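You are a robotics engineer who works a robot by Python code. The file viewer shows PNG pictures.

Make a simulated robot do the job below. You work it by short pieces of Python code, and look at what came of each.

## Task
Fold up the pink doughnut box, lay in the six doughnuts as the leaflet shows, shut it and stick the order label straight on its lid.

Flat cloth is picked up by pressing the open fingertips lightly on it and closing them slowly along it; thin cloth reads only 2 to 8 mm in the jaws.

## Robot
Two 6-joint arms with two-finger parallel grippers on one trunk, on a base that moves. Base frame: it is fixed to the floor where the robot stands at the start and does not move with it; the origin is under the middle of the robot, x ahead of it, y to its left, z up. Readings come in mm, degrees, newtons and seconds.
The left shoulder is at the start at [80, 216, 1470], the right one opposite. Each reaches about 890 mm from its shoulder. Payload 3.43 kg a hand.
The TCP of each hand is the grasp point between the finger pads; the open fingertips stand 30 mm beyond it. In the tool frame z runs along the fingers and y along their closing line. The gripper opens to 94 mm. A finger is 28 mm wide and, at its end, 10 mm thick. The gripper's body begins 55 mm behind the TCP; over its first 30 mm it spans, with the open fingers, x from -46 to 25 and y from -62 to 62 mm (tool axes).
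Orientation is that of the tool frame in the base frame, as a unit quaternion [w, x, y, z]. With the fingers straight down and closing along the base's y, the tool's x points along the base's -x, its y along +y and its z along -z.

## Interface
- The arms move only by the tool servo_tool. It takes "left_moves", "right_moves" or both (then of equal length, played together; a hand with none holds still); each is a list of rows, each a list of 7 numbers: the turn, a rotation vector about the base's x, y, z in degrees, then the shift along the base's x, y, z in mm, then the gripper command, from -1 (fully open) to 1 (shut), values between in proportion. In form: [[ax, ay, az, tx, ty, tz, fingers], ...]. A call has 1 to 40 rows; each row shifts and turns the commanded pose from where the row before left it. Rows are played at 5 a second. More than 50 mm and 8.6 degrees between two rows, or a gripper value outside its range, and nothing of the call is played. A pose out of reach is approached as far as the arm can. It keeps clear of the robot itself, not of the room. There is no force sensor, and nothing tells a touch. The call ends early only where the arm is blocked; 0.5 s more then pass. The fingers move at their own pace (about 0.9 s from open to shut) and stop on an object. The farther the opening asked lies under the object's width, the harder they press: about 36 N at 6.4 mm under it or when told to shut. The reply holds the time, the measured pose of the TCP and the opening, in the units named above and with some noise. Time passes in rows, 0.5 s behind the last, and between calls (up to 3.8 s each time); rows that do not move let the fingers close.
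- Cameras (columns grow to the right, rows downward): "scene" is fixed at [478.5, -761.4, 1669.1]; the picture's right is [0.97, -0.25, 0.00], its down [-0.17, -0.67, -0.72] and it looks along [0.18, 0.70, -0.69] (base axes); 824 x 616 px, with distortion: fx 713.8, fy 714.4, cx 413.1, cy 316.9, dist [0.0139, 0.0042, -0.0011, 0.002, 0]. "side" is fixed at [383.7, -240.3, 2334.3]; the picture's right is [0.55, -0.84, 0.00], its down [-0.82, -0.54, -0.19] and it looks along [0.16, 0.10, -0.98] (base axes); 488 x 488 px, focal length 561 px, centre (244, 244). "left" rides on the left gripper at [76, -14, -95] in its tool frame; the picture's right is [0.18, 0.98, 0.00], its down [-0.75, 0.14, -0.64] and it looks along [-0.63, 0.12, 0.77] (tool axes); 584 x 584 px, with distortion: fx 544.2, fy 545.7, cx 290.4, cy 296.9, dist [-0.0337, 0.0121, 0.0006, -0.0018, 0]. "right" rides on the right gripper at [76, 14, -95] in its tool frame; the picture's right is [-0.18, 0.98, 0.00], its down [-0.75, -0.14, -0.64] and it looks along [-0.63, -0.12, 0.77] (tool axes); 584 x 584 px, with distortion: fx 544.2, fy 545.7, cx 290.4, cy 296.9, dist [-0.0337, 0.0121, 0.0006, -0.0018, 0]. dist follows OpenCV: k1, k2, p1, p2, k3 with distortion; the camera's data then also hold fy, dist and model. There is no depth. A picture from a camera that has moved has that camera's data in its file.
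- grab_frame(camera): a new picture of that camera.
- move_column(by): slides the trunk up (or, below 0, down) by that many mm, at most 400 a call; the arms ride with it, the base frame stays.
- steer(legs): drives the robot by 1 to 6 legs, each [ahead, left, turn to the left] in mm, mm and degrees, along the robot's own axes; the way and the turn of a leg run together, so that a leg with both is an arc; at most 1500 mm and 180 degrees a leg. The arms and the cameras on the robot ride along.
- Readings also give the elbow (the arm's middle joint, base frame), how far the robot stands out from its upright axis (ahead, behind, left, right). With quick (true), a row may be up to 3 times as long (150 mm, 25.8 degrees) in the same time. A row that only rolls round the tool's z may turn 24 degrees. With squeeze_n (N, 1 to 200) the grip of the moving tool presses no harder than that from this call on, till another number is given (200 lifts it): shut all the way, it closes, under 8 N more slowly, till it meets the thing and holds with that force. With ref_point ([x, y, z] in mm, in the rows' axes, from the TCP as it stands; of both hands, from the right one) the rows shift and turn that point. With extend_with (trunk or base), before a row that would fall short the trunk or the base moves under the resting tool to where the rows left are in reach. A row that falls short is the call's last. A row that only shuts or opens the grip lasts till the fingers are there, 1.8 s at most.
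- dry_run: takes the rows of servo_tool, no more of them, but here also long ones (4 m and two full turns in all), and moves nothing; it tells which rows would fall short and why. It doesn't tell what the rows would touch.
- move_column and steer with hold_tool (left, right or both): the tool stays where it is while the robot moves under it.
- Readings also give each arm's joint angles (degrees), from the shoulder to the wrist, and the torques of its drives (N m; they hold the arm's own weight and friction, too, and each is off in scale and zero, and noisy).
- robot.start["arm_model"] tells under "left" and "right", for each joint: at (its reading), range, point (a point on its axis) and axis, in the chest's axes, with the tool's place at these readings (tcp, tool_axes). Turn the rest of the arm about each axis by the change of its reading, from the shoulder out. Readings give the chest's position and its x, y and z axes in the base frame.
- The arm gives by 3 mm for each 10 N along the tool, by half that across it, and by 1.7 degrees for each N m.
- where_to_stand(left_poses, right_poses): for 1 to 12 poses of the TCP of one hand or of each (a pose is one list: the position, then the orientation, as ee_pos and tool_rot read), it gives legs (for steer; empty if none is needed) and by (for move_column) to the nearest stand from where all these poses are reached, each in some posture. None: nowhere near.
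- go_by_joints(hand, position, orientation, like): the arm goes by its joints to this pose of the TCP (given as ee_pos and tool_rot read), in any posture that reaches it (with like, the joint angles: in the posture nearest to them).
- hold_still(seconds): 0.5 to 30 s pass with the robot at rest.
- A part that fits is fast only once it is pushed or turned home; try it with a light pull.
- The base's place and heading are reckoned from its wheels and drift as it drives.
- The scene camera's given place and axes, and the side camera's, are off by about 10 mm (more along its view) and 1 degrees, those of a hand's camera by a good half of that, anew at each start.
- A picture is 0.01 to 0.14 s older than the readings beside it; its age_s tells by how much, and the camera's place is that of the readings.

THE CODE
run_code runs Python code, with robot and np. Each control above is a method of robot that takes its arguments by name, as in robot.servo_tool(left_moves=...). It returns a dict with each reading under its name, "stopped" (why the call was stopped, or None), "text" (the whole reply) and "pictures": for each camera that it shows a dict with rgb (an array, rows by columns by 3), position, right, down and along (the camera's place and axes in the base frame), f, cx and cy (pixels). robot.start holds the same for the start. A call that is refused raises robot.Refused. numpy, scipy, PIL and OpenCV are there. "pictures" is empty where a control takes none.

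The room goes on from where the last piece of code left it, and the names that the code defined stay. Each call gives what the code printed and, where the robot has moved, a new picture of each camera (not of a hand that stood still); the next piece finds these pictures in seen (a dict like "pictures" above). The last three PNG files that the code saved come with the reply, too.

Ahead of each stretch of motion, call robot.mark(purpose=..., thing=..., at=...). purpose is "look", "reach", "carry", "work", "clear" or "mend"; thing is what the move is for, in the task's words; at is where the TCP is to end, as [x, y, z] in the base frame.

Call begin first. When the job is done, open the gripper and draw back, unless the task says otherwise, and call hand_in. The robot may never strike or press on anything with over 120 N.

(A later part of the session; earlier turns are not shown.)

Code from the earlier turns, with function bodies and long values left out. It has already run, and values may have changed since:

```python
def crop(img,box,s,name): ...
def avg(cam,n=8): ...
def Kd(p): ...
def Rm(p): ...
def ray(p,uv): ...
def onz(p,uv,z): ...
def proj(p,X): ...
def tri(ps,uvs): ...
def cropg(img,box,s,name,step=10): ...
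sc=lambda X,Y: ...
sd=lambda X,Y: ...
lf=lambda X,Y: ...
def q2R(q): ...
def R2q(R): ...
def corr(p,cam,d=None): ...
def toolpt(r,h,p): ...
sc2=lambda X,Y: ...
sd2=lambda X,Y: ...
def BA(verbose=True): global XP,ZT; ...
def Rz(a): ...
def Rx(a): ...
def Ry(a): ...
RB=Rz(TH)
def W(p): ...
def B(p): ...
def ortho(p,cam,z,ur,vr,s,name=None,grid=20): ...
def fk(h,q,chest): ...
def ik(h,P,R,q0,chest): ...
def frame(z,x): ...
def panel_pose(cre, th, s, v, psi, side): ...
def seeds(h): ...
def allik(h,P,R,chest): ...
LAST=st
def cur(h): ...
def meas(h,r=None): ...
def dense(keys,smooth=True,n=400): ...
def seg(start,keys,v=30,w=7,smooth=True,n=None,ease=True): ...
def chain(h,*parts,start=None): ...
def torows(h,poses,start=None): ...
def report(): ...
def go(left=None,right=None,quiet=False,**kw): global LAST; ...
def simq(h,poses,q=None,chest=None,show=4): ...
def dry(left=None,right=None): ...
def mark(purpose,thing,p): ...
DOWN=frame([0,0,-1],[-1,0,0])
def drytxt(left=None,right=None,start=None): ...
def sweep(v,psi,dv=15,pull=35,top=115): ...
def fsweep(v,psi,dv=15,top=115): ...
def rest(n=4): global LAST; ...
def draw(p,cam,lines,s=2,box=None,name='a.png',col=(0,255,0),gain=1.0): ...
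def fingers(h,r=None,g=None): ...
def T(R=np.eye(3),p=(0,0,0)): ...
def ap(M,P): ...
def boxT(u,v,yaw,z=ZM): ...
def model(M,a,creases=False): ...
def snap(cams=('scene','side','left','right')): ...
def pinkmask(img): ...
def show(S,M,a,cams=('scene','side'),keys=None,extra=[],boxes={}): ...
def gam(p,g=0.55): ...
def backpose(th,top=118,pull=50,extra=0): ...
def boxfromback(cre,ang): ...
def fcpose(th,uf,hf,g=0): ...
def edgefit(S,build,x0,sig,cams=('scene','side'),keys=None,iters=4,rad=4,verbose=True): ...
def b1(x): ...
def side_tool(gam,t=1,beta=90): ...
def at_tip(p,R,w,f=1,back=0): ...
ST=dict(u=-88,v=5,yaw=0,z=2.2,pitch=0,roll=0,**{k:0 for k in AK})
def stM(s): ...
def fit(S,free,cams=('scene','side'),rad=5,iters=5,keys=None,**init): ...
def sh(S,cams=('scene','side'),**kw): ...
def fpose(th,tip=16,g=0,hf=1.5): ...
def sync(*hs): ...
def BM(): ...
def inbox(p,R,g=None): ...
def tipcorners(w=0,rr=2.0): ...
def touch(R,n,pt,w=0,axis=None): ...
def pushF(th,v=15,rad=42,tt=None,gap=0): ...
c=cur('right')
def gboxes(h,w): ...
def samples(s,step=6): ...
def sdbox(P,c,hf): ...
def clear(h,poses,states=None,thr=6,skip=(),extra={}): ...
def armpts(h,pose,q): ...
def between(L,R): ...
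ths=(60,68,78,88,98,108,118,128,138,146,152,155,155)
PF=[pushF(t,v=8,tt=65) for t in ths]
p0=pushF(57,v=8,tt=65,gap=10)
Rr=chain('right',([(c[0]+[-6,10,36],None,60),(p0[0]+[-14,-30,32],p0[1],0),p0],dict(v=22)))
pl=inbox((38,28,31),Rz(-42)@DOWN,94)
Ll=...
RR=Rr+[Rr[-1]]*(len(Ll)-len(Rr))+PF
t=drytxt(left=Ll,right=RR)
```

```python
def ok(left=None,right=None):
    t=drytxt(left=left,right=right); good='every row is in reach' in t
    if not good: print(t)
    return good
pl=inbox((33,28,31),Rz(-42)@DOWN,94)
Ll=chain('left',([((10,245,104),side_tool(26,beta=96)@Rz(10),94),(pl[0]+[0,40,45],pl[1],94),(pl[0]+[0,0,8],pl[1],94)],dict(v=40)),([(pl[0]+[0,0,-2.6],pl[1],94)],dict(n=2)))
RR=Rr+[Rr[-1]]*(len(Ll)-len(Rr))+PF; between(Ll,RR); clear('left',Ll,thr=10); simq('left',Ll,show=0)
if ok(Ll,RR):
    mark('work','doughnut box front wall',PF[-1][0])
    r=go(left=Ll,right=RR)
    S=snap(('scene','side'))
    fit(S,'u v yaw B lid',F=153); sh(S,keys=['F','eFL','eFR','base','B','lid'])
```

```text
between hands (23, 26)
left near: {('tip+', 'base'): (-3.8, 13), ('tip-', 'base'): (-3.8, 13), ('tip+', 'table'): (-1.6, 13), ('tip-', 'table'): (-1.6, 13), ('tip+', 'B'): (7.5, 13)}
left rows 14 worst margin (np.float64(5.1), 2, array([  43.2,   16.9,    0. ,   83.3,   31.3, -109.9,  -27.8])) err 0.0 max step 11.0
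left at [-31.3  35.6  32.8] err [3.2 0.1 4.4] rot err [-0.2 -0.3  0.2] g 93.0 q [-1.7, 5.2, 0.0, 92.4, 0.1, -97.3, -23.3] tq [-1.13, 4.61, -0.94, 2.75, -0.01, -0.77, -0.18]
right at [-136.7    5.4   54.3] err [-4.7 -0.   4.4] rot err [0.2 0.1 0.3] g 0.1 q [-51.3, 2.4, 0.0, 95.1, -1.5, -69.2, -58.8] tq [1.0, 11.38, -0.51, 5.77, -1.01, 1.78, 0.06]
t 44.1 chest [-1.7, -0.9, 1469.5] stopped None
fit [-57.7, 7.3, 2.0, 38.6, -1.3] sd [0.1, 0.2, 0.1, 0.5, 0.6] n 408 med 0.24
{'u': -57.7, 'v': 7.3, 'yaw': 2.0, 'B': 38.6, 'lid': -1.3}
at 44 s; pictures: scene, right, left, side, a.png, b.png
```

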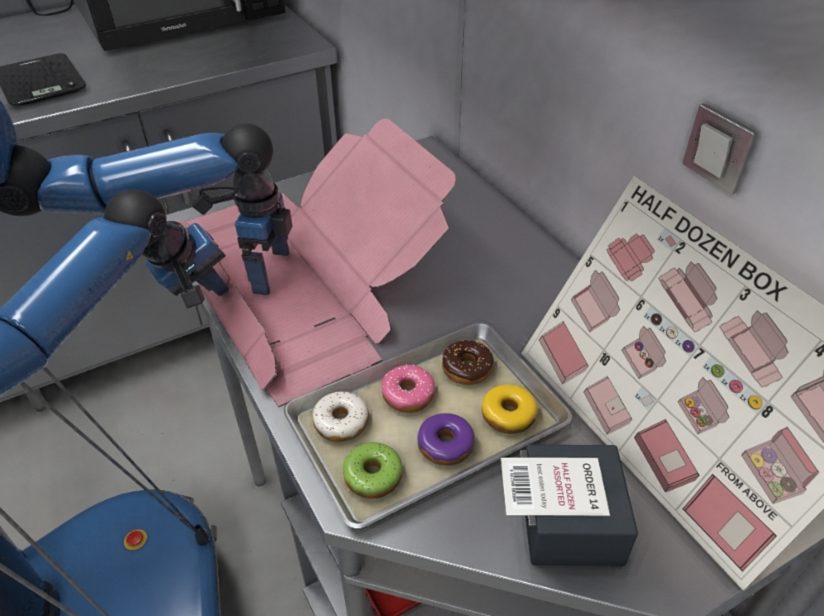

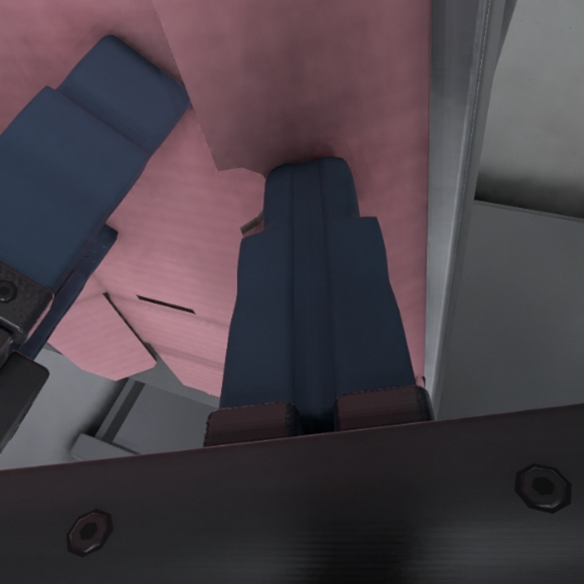

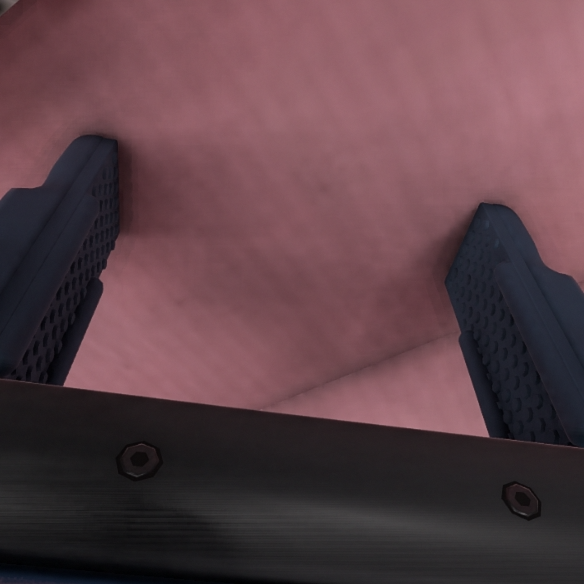

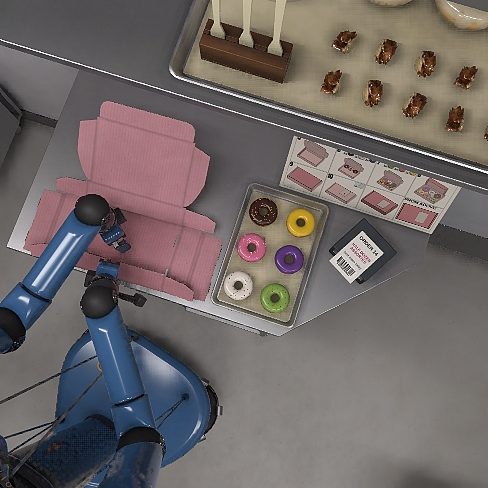

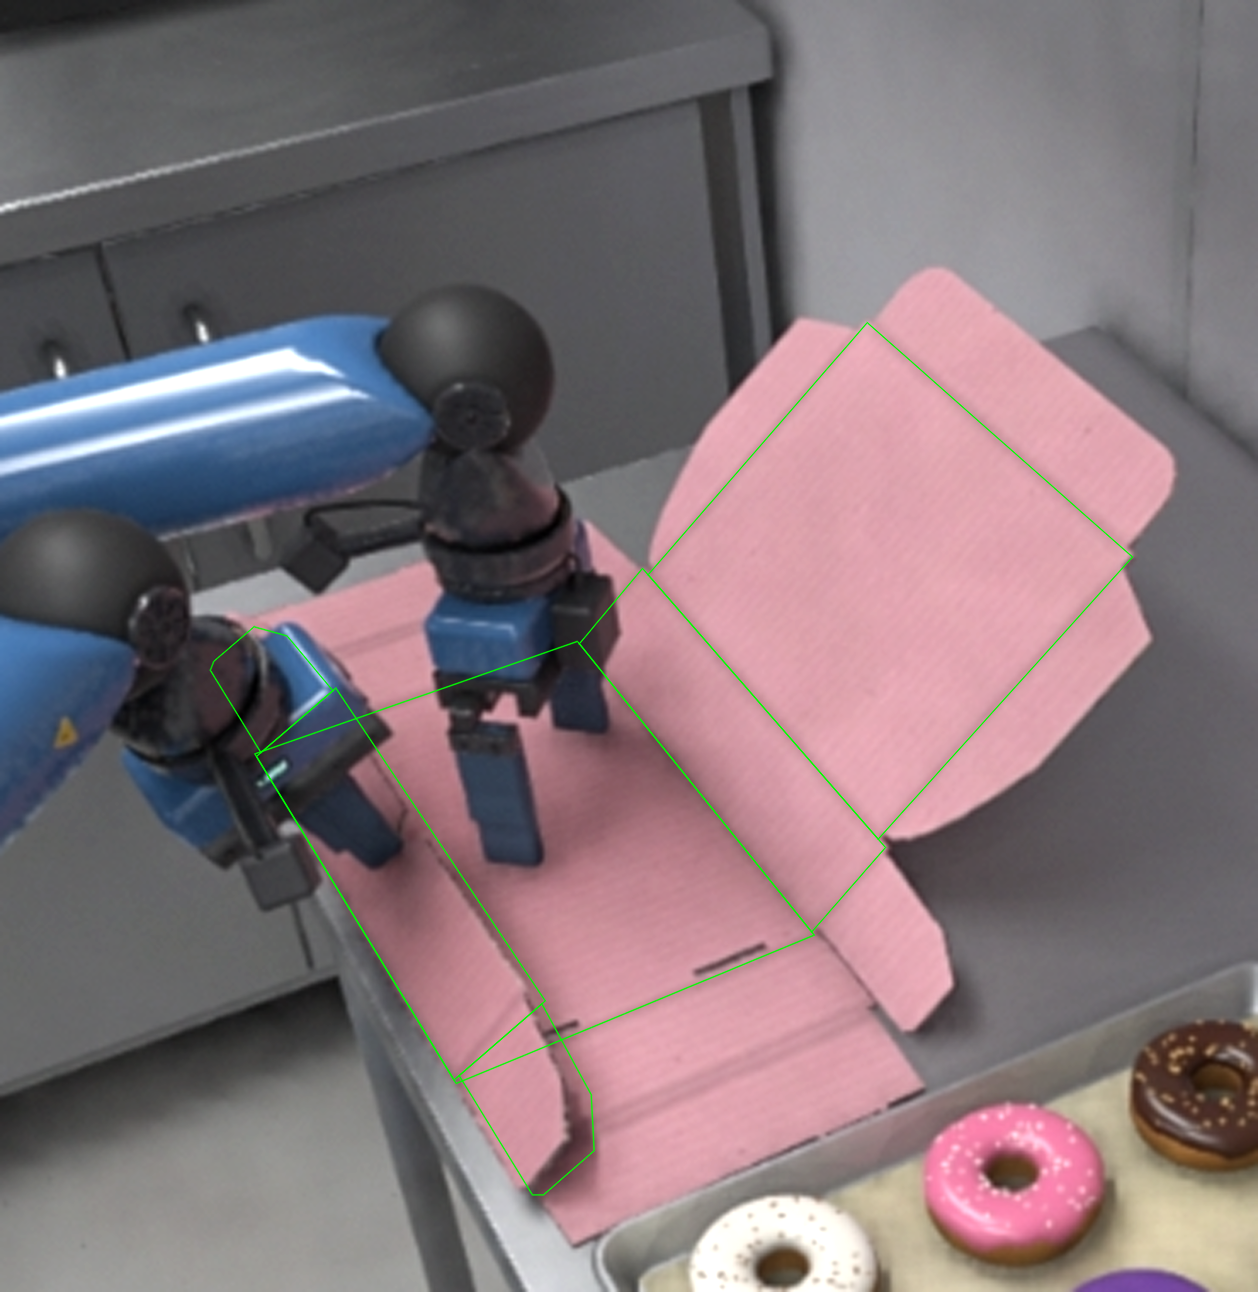

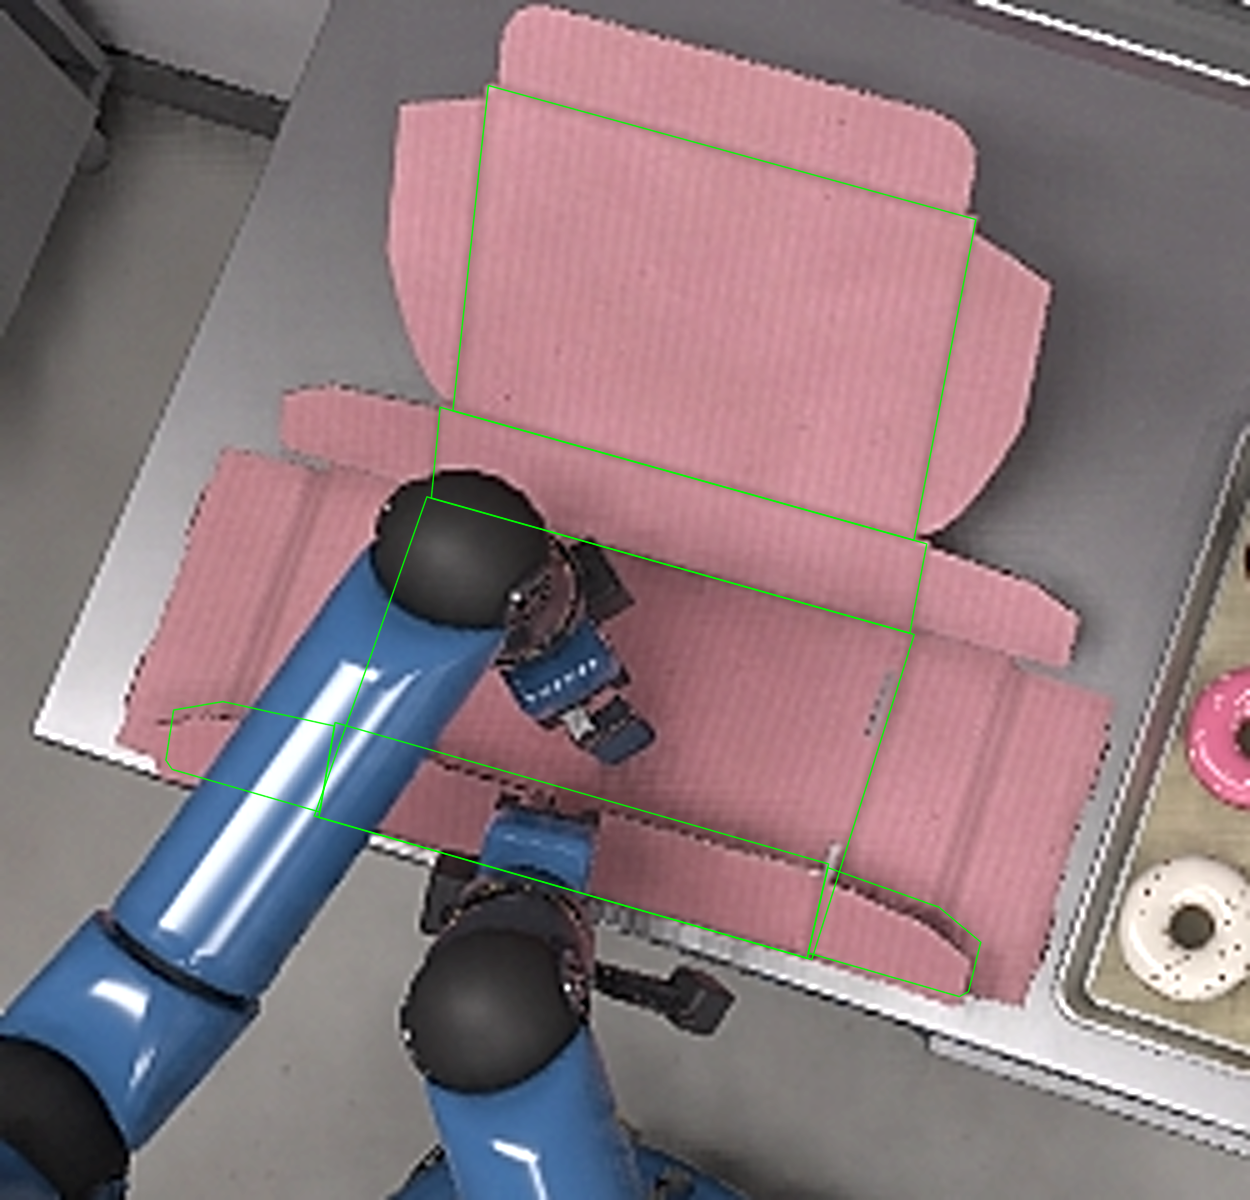

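```python
def over(p,th,d):
    a=np.radians(th); return p[0]+d*np.array([np.sin(a),0,np.cos(a)]),p[1],p[2]
PF2=[over(pushF(t,v=8,tt=65,rad=44),t,d) for t,d in ((148,4),(153,5),(156,5.5),(156,5.5))]
print(cur('right')[0],[p[0] for p in PF2])
mark('work','doughnut box front wall',PF2[-1][0])
r=go(right=PF2); Spk=snap(('scene','side')); fit(Spk,'u v yaw B lid')
PB=[pushF(t,v=8,tt=65,rad=44) for t in (150,138,124,110,97,85,74,65,58,53)]
r=go(right=PB); S=snap(('scene','side','right'))
cropg(Spk['scene']['rgb'],(170,230,400,420),4,'c.png')
fit(S,'u v yaw B lid F eFR eFL',F=72); sh(S,keys=['F','eFL','eFR','base','B','lid'])
```

```text
[-132.     5.5   49.9] [array([-125.7,    5.5,   50.6]), array([-120.9,    5.7,   47.3]), array([-118.1,    5.8,   45.4]), array([-118.1,    5.8,   45.4])]
left at [-33.   35.9  33.1] err [1.5 0.4 4.7] rot err [-0.3 -0.5  0.3] g 93.0 q [-1.6, 5.2, 0.0, 92.3, 0.2, -97.2, -23.2] tq [-0.71, 4.09, -1.06, 2.77, 0.24, -1.07, -0.3]
right at [-124.2    5.3   50.9] err [-6.1 -0.4  5.5] rot err [0.3 0.1 0. ] g 0.1 q [-50.0, 4.2, 0.0, 92.5, -0.8, -68.3, -60.1] tq [2.51, 12.25, -0.38, 4.35, -1.37, 1.83, 0.07]
t 45.3 chest [-3.6, -1.2, 1469.4] stopped None
fit [-46.1, 8.5, 2.8, 40.2, -3.0] sd [0.2, 0.2, 0.1, 0.6, 0.7] n 386 med 0.35
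{'u': -46.1, 'v': 8.5, 'yaw': 2.8, 'B': 40.2, 'lid': -3.0}
left at [-30.7  36.1  32.8] err [3.9 0.6 4.4] rot err [-0.1 -0.2  0.2] g 93.8 q [-1.7, 5.1, 0.0, 92.6, 0.1, -97.5, -23.2] tq [-0.66, 4.82, -0.88, 2.01, 0.14, -0.5, -0.28]
right at [-181.6    2.    54.5] err [ 0.9 -0.6  0.3] rot err [-0.2 -0.   0.2] g 0.1 q [-55.5, -3.7, 0.0, 102.1, -3.5, -70.3, -55.4] tq [-1.07, 7.76, -0.33, 6.67, 0.06, 0.68, 0.1]
t 47.9 chest [-0.7, 0.1, 1468.9] stopped None
fit [-38.0, 9.5, 3.8, 39.7, -2.2, 76.7, -0.9, 3.4] sd [0.2, 0.2, 0.0, 0.5, 0.6, 0.3, 0.4, 0.4] n 438 med 0.25
{'u': -38.0, 'v': 9.5, 'yaw': 3.8, 'B': 39.7, 'lid': -2.2, 'F': 76.7, 'eFR': -0.9, 'eFL': 3.4}
at 48 s; pictures: scene, right, side, c.png, a.png, b.png
```

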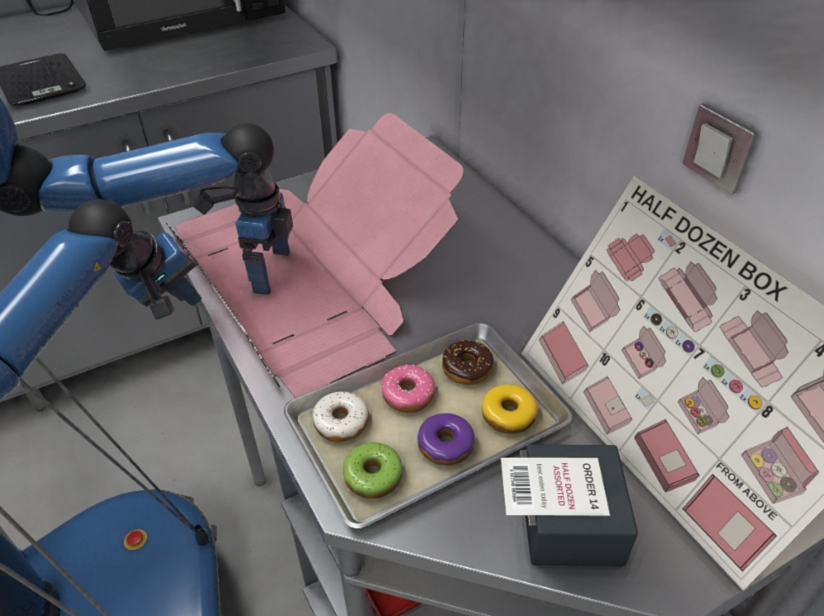

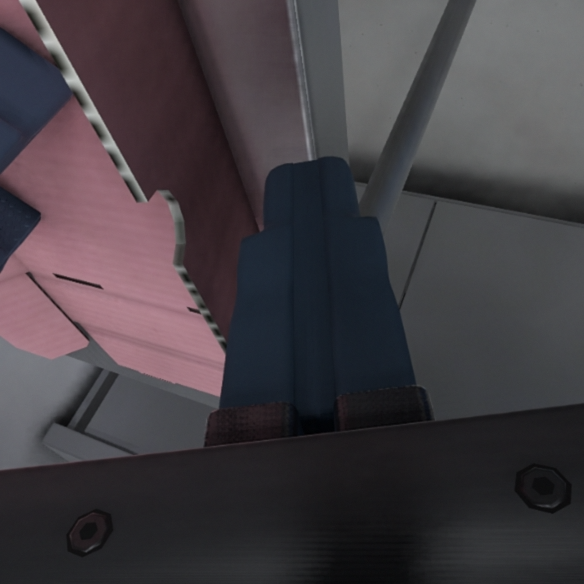

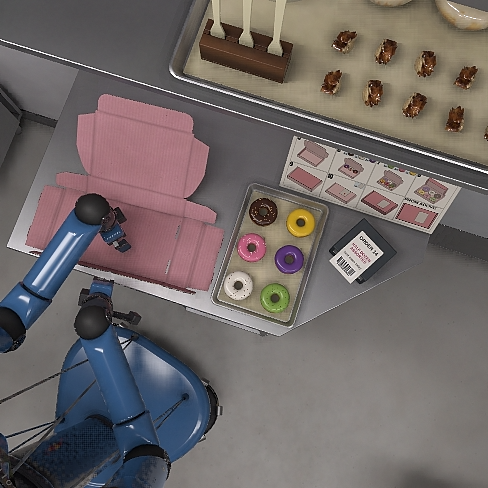

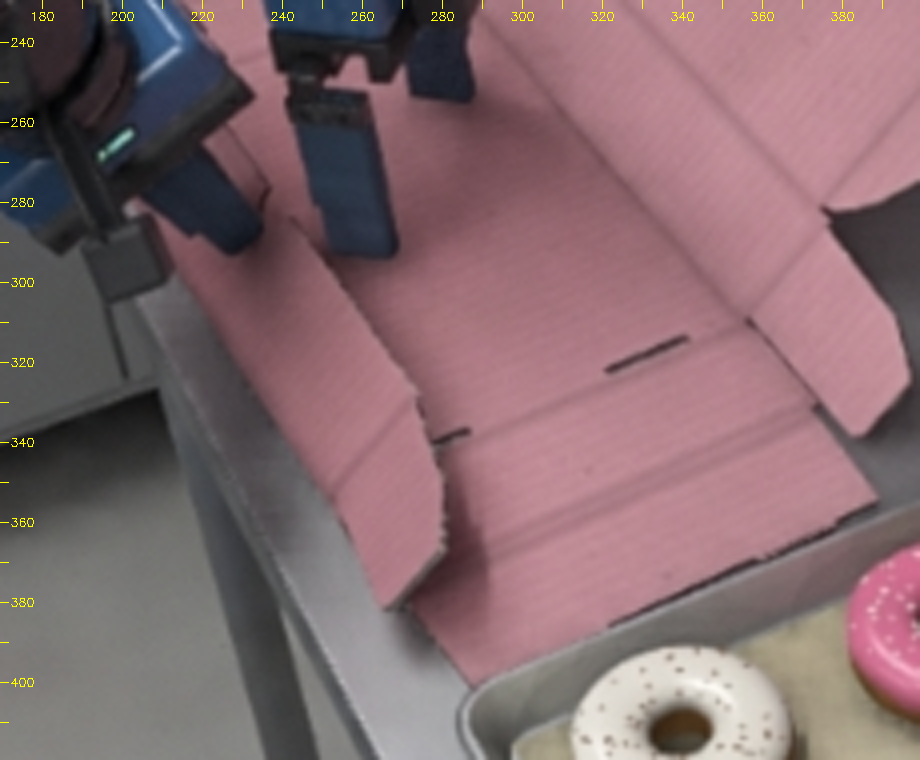

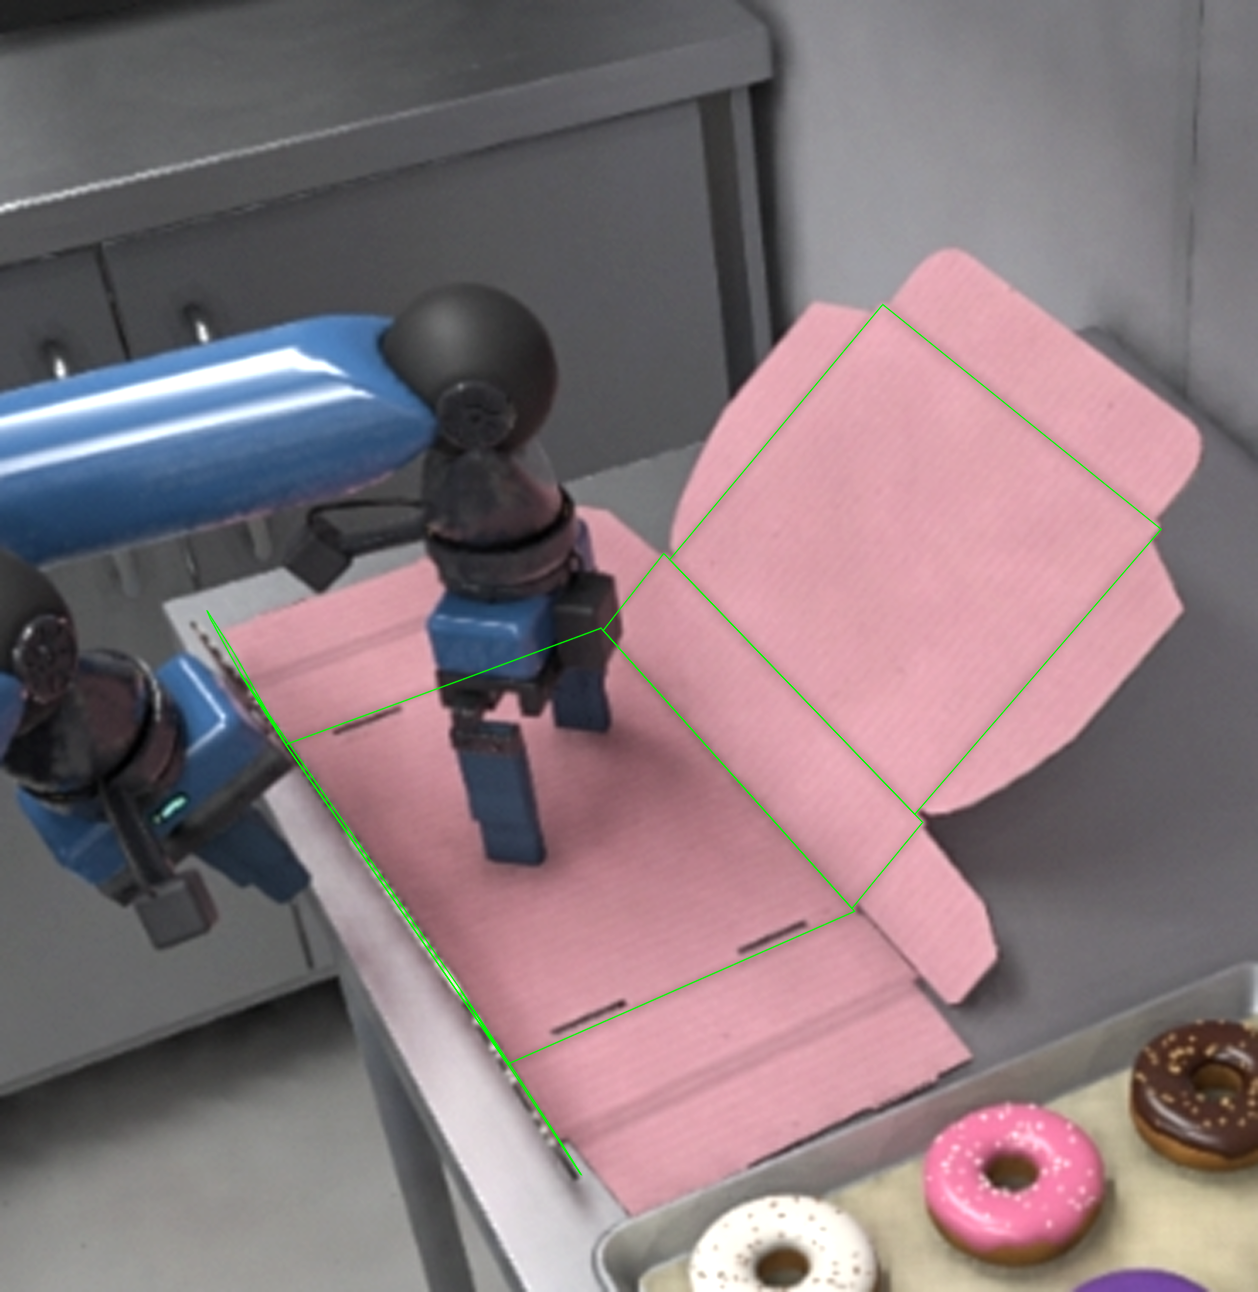

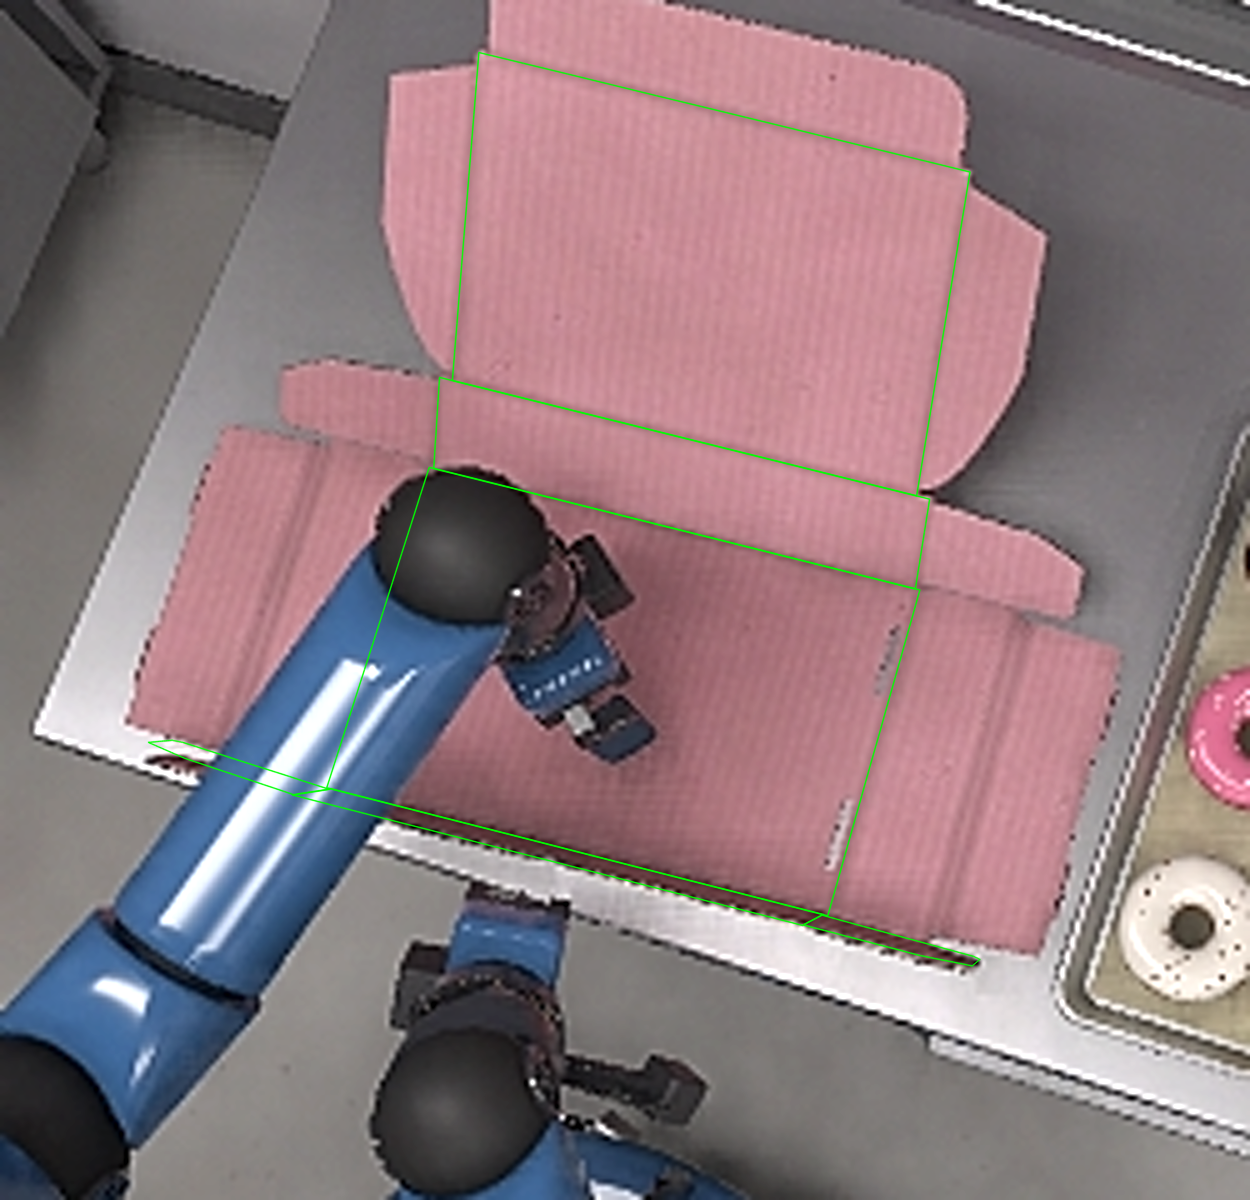

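```python
ST.update(eFL=-3,eFR=-2)
def holdF(th,g=0,v=-24,tip=10,psi=12,box=None,up=0,side=-1):
    p,R=panel_pose([-89,0,1.4],th,tip+30*np.cos(np.radians(psi))+up,v,psi,side)
    M=BM() if box is None else T(Rz(box[2]),(box[0],box[1],0))
    return ap(M,p),M[:3,:3]@R,g
BX=(-95,8,0)
def pushB_R(th):
    # tool comes from the left; it turns with the wall once that is upright
    gam=np.interp(th,[39,90,135],[55,58,58]); rot=np.interp(th,[39,75,90,135],[90,88,84,122])
    return side_tool(gam,beta=rot)
def contact_shift(h,P,Q,G,s,d,keys,parts=('tip+','tip-','fin+','fin-'),gap=1.3):
    X=np.concatenate([v for k,v in samples(s,step=3).items() if k in keys]); gb=gboxes(h,G)
    def dist(t):
        Y=(X-(P+d*t))@Q; return min(sdbox(Y,np.array(gb[n][0]),np.array(gb[n][1])).min() for n in parts)
    t=-40
    for i in range(60):
        e=dist(t)-gap
        if e<0.05: break
        t+=e
    Y=(X-(P+d*t))@Q; j=np.argmin(np.min([sdbox(Y,np.array(gb[n][0]),np.array(gb[n][1])) for n in parts],0))
    return P+d*t,X[j]
def pushB(th,gap=1.3,box=BX,verbose=False):
    s=dict(ST); s.update(u=box[0],v=box[1],yaw=box[2],z=1.4,B=th,lid=0); M=T(Rz(box[2]),(box[0],box[1],0))
    R=M[:3,:3]@pushB_R(th); a=np.radians(th); sd_=M[:3,:3]@np.array([np.cos(a),0,np.sin(a)]); n=M[:3,:3]@np.array([np.sin(a),0,-np.cos(a)])
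    cre=ap(M,[89,0,1.4])
    if th<90:
        tip=ap(M,[89+np.interp(th,[39,90],[66,15]),116,np.interp(th,[39,60,90],[22,30,38])]); d=M[:3,:3]@np.array([-1.,0,0])
    else:
        tip=ap(M,[89,116,1.4])+37*sd_+15*n; d=-n
    P,c=contact_shift('left',tip-R[:,2]*30,R,0,s,d,('B','lid','wL','eBL'),gap=gap)
    if verbose: print(th,P,'contact s',round((c-cre)@sd_),'v',round(ap(np.linalg.inv(M),c)[1]))
    return P,R,0
ths=[42,48,56,65,74,83,92,101,110,118,125,130,134]
PBk=[pushB(t,verbose=True) for t in ths]
sts=[dict(u=BX[0],v=BX[1],yaw=0,z=1.4,B=t,lid=0,F=np.interp(t,[85,125],[100,55])) for t in ths]
clear('left',PBk,sts,thr=5); simq('left',PBk,q=[48,28,0,54,38,-106,-30],show=3)
HF=[holdF(s['F'],box=BX) for s in sts]; clear('right',HF,[{**s,'lid':5} for s in sts],thr=25,skip=[(a,b) for a in('tip+','tip-','fin+','fin-') for b in('F','base','table')]); simq('right',HF,show=0)
```

```text
42 [ 95.8 148.6  40.3] contact s 117 v 165
48 [ 77.7 148.7  42.4] contact s 103 v 160
56 [ 59.4 148.9  45.2] contact s 93 v 156
65 [ 43.4 149.   47.9] contact s 83 v 151
74 [ 29.9 149.2  50. ] contact s 78 v 148
83 [ 16.9 149.3  52.2] contact s 78 v 148
92 [  9.9 149.4  54.8] contact s 32 v 121
101 [  1.9 149.4  56.7] contact s 32 v 121
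110 [ -6.3 149.4  57.4] contact s 32 v 121
118 [-13.6 149.4  57. ] contact s 32 v 121
125 [-19.9 149.4  55.8] contact s 32 v 121
130 [-24.3 149.4  54.6] contact s 32 v 121
134 [-27.8 149.4  53.3] contact s 32 v 121
left near: {('body', 'wL'): (-9.1, 2), ('fin-', 'wL'): (1.3, 0), ('body', 'eBL'): (1.1, 4), ('fin-', 'lid'): (2.1, 5), ('tip+', 'B'): (1.3, 6), ('fin+', 'B'): (2.7, 5), ('tip-', 'B'): (2.4, 6), ('fin-', 'B'): (2.5, 5), ('tip+', 'eBL'): (2.1, 7), ('fin+', 'eBL'): (2.0, 6), ('tip-', 'eBL'): (2.6, 5), ('fin-', 'eBL'): (2.6, 5), ('tip-', 'lid'): (2.5, 5), ('tip-', 'wL'): (2.4, 5)}
   0 [ 95.8 148.6  40.3] [ 33.7  40.8   0.   21.1  51.1 -87.9 -32.9] 0.0 elbow [-153.4  233.7  339.1]
   3 [ 43.4 149.   47.9] [ 35.9  24.3   0.   51.6  51.8 -99.4 -22.2] 0.0 elbow [-233.5  214.4  274.1]
   6 [  9.9 149.4  54.8] [  37.5   18.8    0.    60.6   52.7 -104.8  -17.8] 0.0 elbow [-264.5  207.3  257.9]
   9 [-13.6 149.4  57. ] [ 41.    8.    0.   75.1  57.6 -99.4 -34.3] 0.0 elbow [-326.3  187.8  235.4]
   12 [-27.8 149.4  53.3] [ 43.6   3.    0.   78.6  61.7 -95.4 -47.7] 0.0 elbow [-355.6  176.3  229.1]
left rows 13 worst margin (np.float64(10.2), 6, array([  37.5,   18.8,    0. ,   60.6,   52.7, -104.8,  -17.8])) err 0.0 max step 32.9
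right near: {}
right rows 13 worst margin (np.float64(16.5), 0, array([-44.2,  11.7,   0. ,  84.3,  15.5, -98.5, -58. ])) err 0.0 max step 28.2
at 48 s; pictures: none, as the robot has not moved
```

```python
def pushB(th,gap=1.3,box=BX,verbose=False):
    s=dict(ST); s.update(u=box[0],v=box[1],yaw=box[2],z=1.4,B=th,lid=0); M=T(Rz(box[2]),(box[0],box[1],0))
    gam=np.interp(th,[39,90,135],[60,60,60]); rot=np.interp(th,[39,60,90,135],[78,72,76,120])
    R=M[:3,:3]@side_tool(gam,beta=rot); a=np.radians(th); sd_=M[:3,:3]@np.array([np.cos(a),0,np.sin(a)]); n=M[:3,:3]@np.array([np.sin(a),0,-np.cos(a)])
    cre=ap(M,[89,0,1.4]); v=np.interp(th,[39,65,90],[134,127,117])
    if th<85:
        tip=ap(M,[89+np.interp(th,[39,90],[66,15]),v,np.interp(th,[39,60,90],[30,38,48])]); d=M[:3,:3]@np.array([-1.,0,0])
    else:
        tip=ap(M,[89,v,1.4])+50*sd_+15*n; d=-n
    P,c=contact_shift('left',tip-R[:,2]*30,R,0,s,d,('B','lid','wL','eBL'),gap=gap)
    if verbose: print(th,P,'contact s',round((c-cre)@sd_),'v',round(ap(np.linalg.inv(M),c)[1]))
    return P,R,0
PBk=[pushB(t,verbose=True) for t in ths]
tips=[(a,b) for a in('tip+','tip-','fin+','fin-') for b in('B','lid','wL','eBL')]
clear('left',PBk,sts,thr=8,skip=tips); simq('left',PBk,q=[48,28,0,54,38,-106,-30],show=3)
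```

```text
42 [ 80.4 167.2  45.8] contact s 103 v 160
48 [ 66.7 165.6  47.9] contact s 95 v 157
56 [ 51.8 163.4  50.8] contact s 88 v 153
65 [ 38. 161.  54.] contact s 83 v 151
74 [ 25.9 157.4  57.1] contact s 41 v 132
83 [ 19.4 153.8  60.2] contact s 43 v 124
92 [ 11.7 151.   66.6] contact s 48 v 121
101 [  1.3 151.   68.6] contact s 48 v 121
110 [ -9.2 151.   68.9] contact s 48 v 121
118 [-18.5 151.   67.8] contact s 48 v 121
125 [-26.5 151.   65.8] contact s 48 v 121
130 [-32.  151.   63.8] contact s 48 v 121
134 [-36.2 151.   61.9] contact s 48 v 121
left near: {('body', 'wL'): (1.4, 4)}
   0 [ 80.4 167.2  45.8] [ 36.2  45.    0.   12.5  50.3 -92.4 -27.1] 12.5 elbow [-141.1  250.9  358.9]
   3 [ 38. 161.  54.] [ 36.9  53.8   0.   -9.6  48.5 -88.8 -33.6] 0.0 elbow [-112.7  266.2  405. ]
   6 [ 11.7 151.   66.6] [ 37.4  63.    0.  -31.7  51.  -78.6 -48.6] 0.0 elbow [-90.3 278.2 457.5]
   9 [-18.5 151.   67.8] [ 41.4  67.1   0.  -50.4  63.8 -67.3 -88.2] 0.0 elbow [-92.4 303.8 482.4]
   12 [-36.2 151.   61.9] [  44.5   65.2    0.   -54.8   71.8  -66.9 -111.6] 0.0 elbow [-104.3  318.3  470.6]
left rows 13 worst margin (np.float64(-56.8), 12, array([  44.5,   65.2,    0. ,  -54.8,   71.8,  -66.9, -111.6])) err 12.5 max step 41.5
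at 48 s; pictures: none, as the robot has not moved
```

```python
def pushB(th,gap=1.3,box=BX,verbose=False):
    s=dict(ST); s.update(u=box[0],v=box[1],yaw=box[2],z=1.4,B=th,lid=0); M=T(Rz(box[2]),(box[0],box[1],0))
    gam=np.interp(th,[39,70,135],[56,60,60]); rot=np.interp(th,[39,55,70,90,135],[92,82,74,76,120])
    R=M[:3,:3]@side_tool(gam,beta=rot); a=np.radians(th); sd_=M[:3,:3]@np.array([np.cos(a),0,np.sin(a)]); n=M[:3,:3]@np.array([np.sin(a),0,-np.cos(a)])
    cre=ap(M,[89,0,1.4]); v=np.interp(th,[39,65,80,92],[143,137,128,119])
    if th<85:
        tip=ap(M,[89+np.interp(th,[39,90],[66,15]),v,np.interp(th,[39,60,90],[28,36,48])]); d=M[:3,:3]@np.array([-1.,0,0])
    else:
        tip=ap(M,[89,v,1.4])+50*sd_+15*n; d=-n
    P,c=contact_shift('left',tip-R[:,2]*30,R,0,s,d,('B','lid','wL','eBL'),gap=gap)
    if verbose: print(th,P,'contact s',round((c-cre)@sd_),'v',round(ap(np.linalg.inv(M),c)[1]))
    return P,R,0
PBk=[pushB(t,verbose=True) for t in ths]
clear('left',PBk,sts,thr=8,skip=tips); simq('left',PBk,q=[48,28,0,54,38,-106,-30],show=3)
c=cur('left'); pre=(PBk[0][0]+[4,62,42],PBk[0][1],0)
Ll=chain('left',([(c[0]+[0,3,30],None,94),((-10,150,105),side_tool(18,beta=97)@Rz(20),30),pre],dict(v=40)))
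clear('left',Ll,thr=15); simq('left',Ll,show=3)
g0=holdF(77,g=26); 
Rr=chain('right',('wait',dict(n=2)),([((-178,-8,98),None,20),holdF(77,g=26,up=48),g0],dict(v=22)),('wait',dict(n=2,g=0)))
clear('right',Rr,thr=6); between(Ll,Rr)
```

```text
42 [ 70.5 175.3  45.8] contact s 83 v 151
48 [ 43.7 174.1  47.7] contact s 51 v 138
56 [ 38.9 172.6  50.1] contact s 51 v 135
65 [ 33.  170.8  52.9] contact s 53 v 132
74 [ 25.7 165.6  56. ] contact s 74 v 146
83 [ 19.4 159.7  59.7] contact s 41 v 132
92 [ 11.5 153.   66.6] contact s 49 v 124
101 [  1.2 153.   68.5] contact s 49 v 124
110 [ -9.3 153.   68.9] contact s 49 v 124
118 [-18.6 153.   67.8] contact s 49 v 124
125 [-26.6 153.   65.7] contact s 49 v 124
130 [-32.1 153.   63.7] contact s 49 v 124
134 [-36.3 153.   61.8] contact s 49 v 124
left near: {('body', 'wL'): (4.6, 5)}
   0 [ 70.5 175.3  45.8] [ 37.7  33.4   0.   35.7  50.7 -95.7 -29.9] 0.0 elbow [-191.9  237.7  306.9]
   3 [ 33.  170.8  52.9] [  38.3   30.3    0.    40.2   50.4 -104.8  -17.8] 0.0 elbow [-207.   234.3  295. ]
   6 [ 11.5 153.   66.6] [  37.6   22.     0.    56.5   53.4 -108.7  -11.8] 0.0 elbow [-247.8  214.6  266.8]
   9 [-18.6 153.   67.8] [  41.7    8.9    0.    75.2   58.2 -103.4  -30. ] 0.0 elbow [-321.6  191.2  236.8]
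   12 [-36.3 153.   61.8] [ 44.8   3.    0.   79.5  62.1 -99.1 -45.6] 0.0 elbow [-355.8  177.5  229.2]
left rows 13 worst margin (np.float64(6.3), 6, array([  37.6,   22. ,    0. ,   56.5,   53.4, -108.7,  -11.8])) err 0.0 max step 18.3
left near: {}
   0 [-34.5  37.   49.5] [  -1.7    4.9    0.    95.9    0.  -100.8  -23.4] 0.0 elbow [-339.6  129.9  231.2]
   3 [-21.7 110.1  99.5] [  15.8    3.3    0.   106.    12.7 -105.2  -24.4] 0.0 elbow [-347.2  150.3  229.4]
   6 [  3.7 175.7 104.7] [  32.     9.6    0.    95.8   28.6 -107.7  -24.9] 0.0 elbow [-312.   177.8  237.9]
   9 [ 41.1 216.   99.4] [  40.4   22.3    0.    70.4   42.1 -108.9  -24.1] 0.0 elbow [-249.2  223.1  267.9]
   12 [ 74.5 237.3  87.8] [  43.5   37.1    0.    37.2   48.9 -103.3  -29.5] 0.0 elbow [-186.1  267.6  322.6]
left rows 13 worst margin (np.float64(5.7), 8, array([  38.2,   17.6,    0. ,   80.4,   38. , -109.3,  -24. ])) err 0.0 max step 12.6
right near: {('tip+', 'table'): (3.1, 9), ('tip+', 'F'): (0.0, 10), ('fin+', 'F'): (-2.6, 10), ('tip-', 'F'): (-0.1, 11), ('fin-', 'F'): (-2.5, 11)}
between hands (50, 0)
at 48 s; pictures: none, as the robot has not moved
```

```python
def pushB(th,gap=1.3,box=BX,verbose=False,par=None):
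    s=dict(ST); s.update(u=box[0],v=box[1],yaw=box[2],z=1.4,B=th,lid=0); M=T(Rz(box[2]),(box[0],box[1],0))
    g0,r0,v0,z0,roll0=par or PAR; f=np.interp(th,[39,92],[1,0])
    gam=60+f*(g0-60); rot=np.interp(th,[39,75,92,135],[r0,74,77,120])
    R=M[:3,:3]@side_tool(gam,beta=rot)@Rz(roll0*f); a=np.radians(th); sd_=M[:3,:3]@np.array([np.cos(a),0,np.sin(a)]); n=M[:3,:3]@np.array([np.sin(a),0,-np.cos(a)])
    cre=ap(M,[89,0,1.4]); v=119+f*(v0-119)
    if th<85:
        tip=ap(M,[89+np.interp(th,[39,90],[76,15]),v,np.interp(th,[39,90],[z0,50])]); d=M[:3,:3]@np.array([-1.,0,0])
    else:
        tip=ap(M,[89,v,1.4])+50*sd_+15*n; d=-n
    P,c=contact_shift('left',tip-R[:,2]*30,R,0,s,d,('B','lid','wL','eBL'),gap=gap)
    if verbose: print(th,P,'contact s',round((c-cre)@sd_),'v',round(ap(np.linalg.inv(M),c)[1]))
    return P,R,0
for PAR in [(62,90,132,30,-35),(62,90,132,30,35),(66,92,130,32,-40)]:
    print(PAR); PBk=[pushB(t,verbose=t<90) for t in ths]
    clear('left',PBk,sts,thr=8,skip=tips); simq('left',PBk,q=[48,28,0,54,38,-106,-30],show=0)
```

```text
(62, 90, 132, 30, -35)
42 [ 77.2 165.7  45.3] contact s 108 v 162
48 [ 63.8 164.2  47.7] contact s 100 v 160
56 [ 48.9 162.2  50.9] contact s 93 v 156
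65 [ 37.  159.9  54.4] contact s 49 v 155
74 [ 29.4 157.6  57.9] contact s 50 v 152
83 [ 20.6 155.3  61.6] contact s 49 v 149
left near: {('body', 'wL'): (3.6, 3)}
left rows 13 worst margin (np.float64(6.1), 6, array([  37.5,   22.4,    0. ,   55.7,   53.2, -108.9,  -11.2])) err 2.7 max step 41.5
(62, 90, 132, 30, 35)
42 [ 72.8 165.7  45.3] contact s 108 v 162
48 [ 61.5 164.2  47.7] contact s 73 v 146
56 [ 54.2 162.2  50.9] contact s 73 v 146
65 [ 43.2 159.9  54.4] contact s 75 v 147
74 [ 29.7 157.6  57.9] contact s 80 v 149
83 [ 18.7 155.3  61.6] contact s 43 v 127
left near: {('body', 'wL'): (0.6, 5)}
left rows 13 worst margin (np.float64(6.1), 6, array([  37.5,   22.4,    0. ,   55.7,   53.2, -108.9,  -11.2])) err 0.5 max step 41.9
(66, 92, 130, 32, -40)
42 [ 75.4 164.7  45.4] contact s 108 v 162
48 [ 62.6 163.3  47.9] contact s 100 v 160
56 [ 47.9 161.5  51. ] contact s 93 v 156
65 [ 37.5 159.3  54.5] contact s 50 v 152
74 [ 29.8 157.2  57.9] contact s 50 v 152
83 [ 20.8 155.1  61.6] contact s 49 v 149
left near: {('body', 'wL'): (5.4, 3)}
left rows 13 worst margin (np.float64(6.1), 6, array([  37.5,   22.4,    0. ,   55.7,   53.2, -108.9,  -11.2])) err 6.8 max step 41.5
at 48 s; pictures: none, as the robot has not moved
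```

```python
BX=(-106,8,0)
def pushB(th,gap=1.3,box=None,verbose=False):
    box=box or BX
    s=dict(ST); s.update(u=box[0],v=box[1],yaw=box[2],z=1.4,B=th,lid=0); M=T(Rz(box[2]),(box[0],box[1],0))
    f=np.interp(th,[39,92],[1,0]); gam=60+f*2; rot=np.interp(th,[39,75,92,135],[93,73,74,120])
    R=M[:3,:3]@side_tool(gam,beta=rot)@Rz(np.interp(th,[39,80],[30,0])); a=np.radians(th); sd_=M[:3,:3]@np.array([np.cos(a),0,np.sin(a)]); n=M[:3,:3]@np.array([np.sin(a),0,-np.cos(a)])
    cre=ap(M,[89,0,1.4]); v=np.interp(th,[39,75,92],[133,128,119])
    if th<85:
        tip=ap(M,[89+np.interp(th,[39,90],[76,15]),v,np.interp(th,[39,90],[30,50])]); d=M[:3,:3]@np.array([-1.,0,0])
    else:
        tip=ap(M,[89,v,1.4])+50*sd_+15*n; d=-n
    P,c=contact_shift('left',tip-R[:,2]*30,R,0,s,d,('B','lid','wL','eBL'),gap=gap)
    if verbose: print(th,P,'contact s',round((c-cre)@sd_),'v',round(ap(np.linalg.inv(M),c)[1]))
    return P,R,0
PBk=[pushB(t,verbose=t<95) for t in ths]
sts=[dict(u=BX[0],v=BX[1],yaw=0,z=1.4,B=t,lid=0,F=np.interp(t,[85,125],[100,55])) for t in ths]
clear('left',PBk,sts,thr=8,skip=tips); simq('left',PBk,q=[48,28,0,54,38,-106,-30],show=0)
c=cur('left'); pre=(PBk[0][0]+[0,62,36],PBk[0][1],0)
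Ll=chain('left',([(c[0]+[0,3,30],None,94),((-15,150,103),side_tool(20,beta=97)@Rz(30),30),pre],dict(v=40)))
clear('left',Ll,thr=15); simq('left',Ll,show=0)
Rr=chain('right',('wait',dict(n=2)),([((-178,-8,98),None,20),holdF(77,g=26,up=48),g0],dict(v=22)),('wait',dict(n=3,g=0)),([holdF(95,box=BX)],dict(v=16,w=4)))
between(Ll,Rr)
if ok(Ll,Rr):
    mark('carry','doughnut box front wall',Rr[-1][0])
    r=go(left=Ll,right=Rr)
    S=snap(('scene','side'))
    fit(S,'u v yaw B lid',F=95,u=BX[0],v=BX[1],yaw=0,keys=['B','lid','tuck','wL','wR','eBL','eBR','iL','iR']); sh(S,cams=('scene',))
```

```text
42 [ 60.1 167.   45.3] contact s 100 v 160
48 [ 50.4 166.2  47.8] contact s 73 v 146
56 [ 42.4 165.   51. ] contact s 73 v 146
65 [ 30.5 163.6  54.4] contact s 75 v 147
74 [ 16.3 162.3  57.8] contact s 75 v 142
83 [  9.3 157.8  61.5] contact s 44 v 130
92 [  2.  153.   66.4] contact s 49 v 124
left near: {('body', 'wL'): (6.5, 5)}
left rows 13 worst margin (np.float64(4.4), 6, array([  37.8,   21.6,    0. ,   56.7,   52.9, -110.6,   -8.7])) err 0.0 max step 31.2
left near: {}
left rows 12 worst margin (np.float64(6.5), 8, array([  41.7,   19.4,    0. ,   72.7,   45.9, -108.5,  -47.3])) err 0.0 max step 14.4
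between hands (50, 0)
left at [ 60.5 228.5  78.9] err [ 0.4 -0.5 -2.4] rot err [ 0.3 -0.  -0.1] g 0.2 q [44.6, 35.8, 0.0, 35.0, 52.8, -104.1, -60.8] tq [0.1, 19.27, -1.01, 4.9, 0.81, -0.51, -0.1]
right at [-190.9  -17.1   41.9] err [ 0.7 -1.1  1.3] rot err [ 0.  -0.3  0.2] g 6.8 q [-46.4, 7.1, 0.0, 90.9, 12.8, -95.6, -57.0] tq [-1.14, 9.25, -0.26, 4.32, 0.39, -0.32, 0.17]
t 52.3 chest [0.1, -0.4, 1469.0] stopped None
fit [-103.9, 7.1, 0.4, 39.2, -2.4] sd [0.2, 0.2, 0.0, 0.5, 0.6] n 332 med 0.2
{'u': -103.9, 'v': 7.1, 'yaw': 0.4, 'B': 39.2, 'lid': -2.4}
at 52 s; pictures: scene, right, left, side, a.png
```

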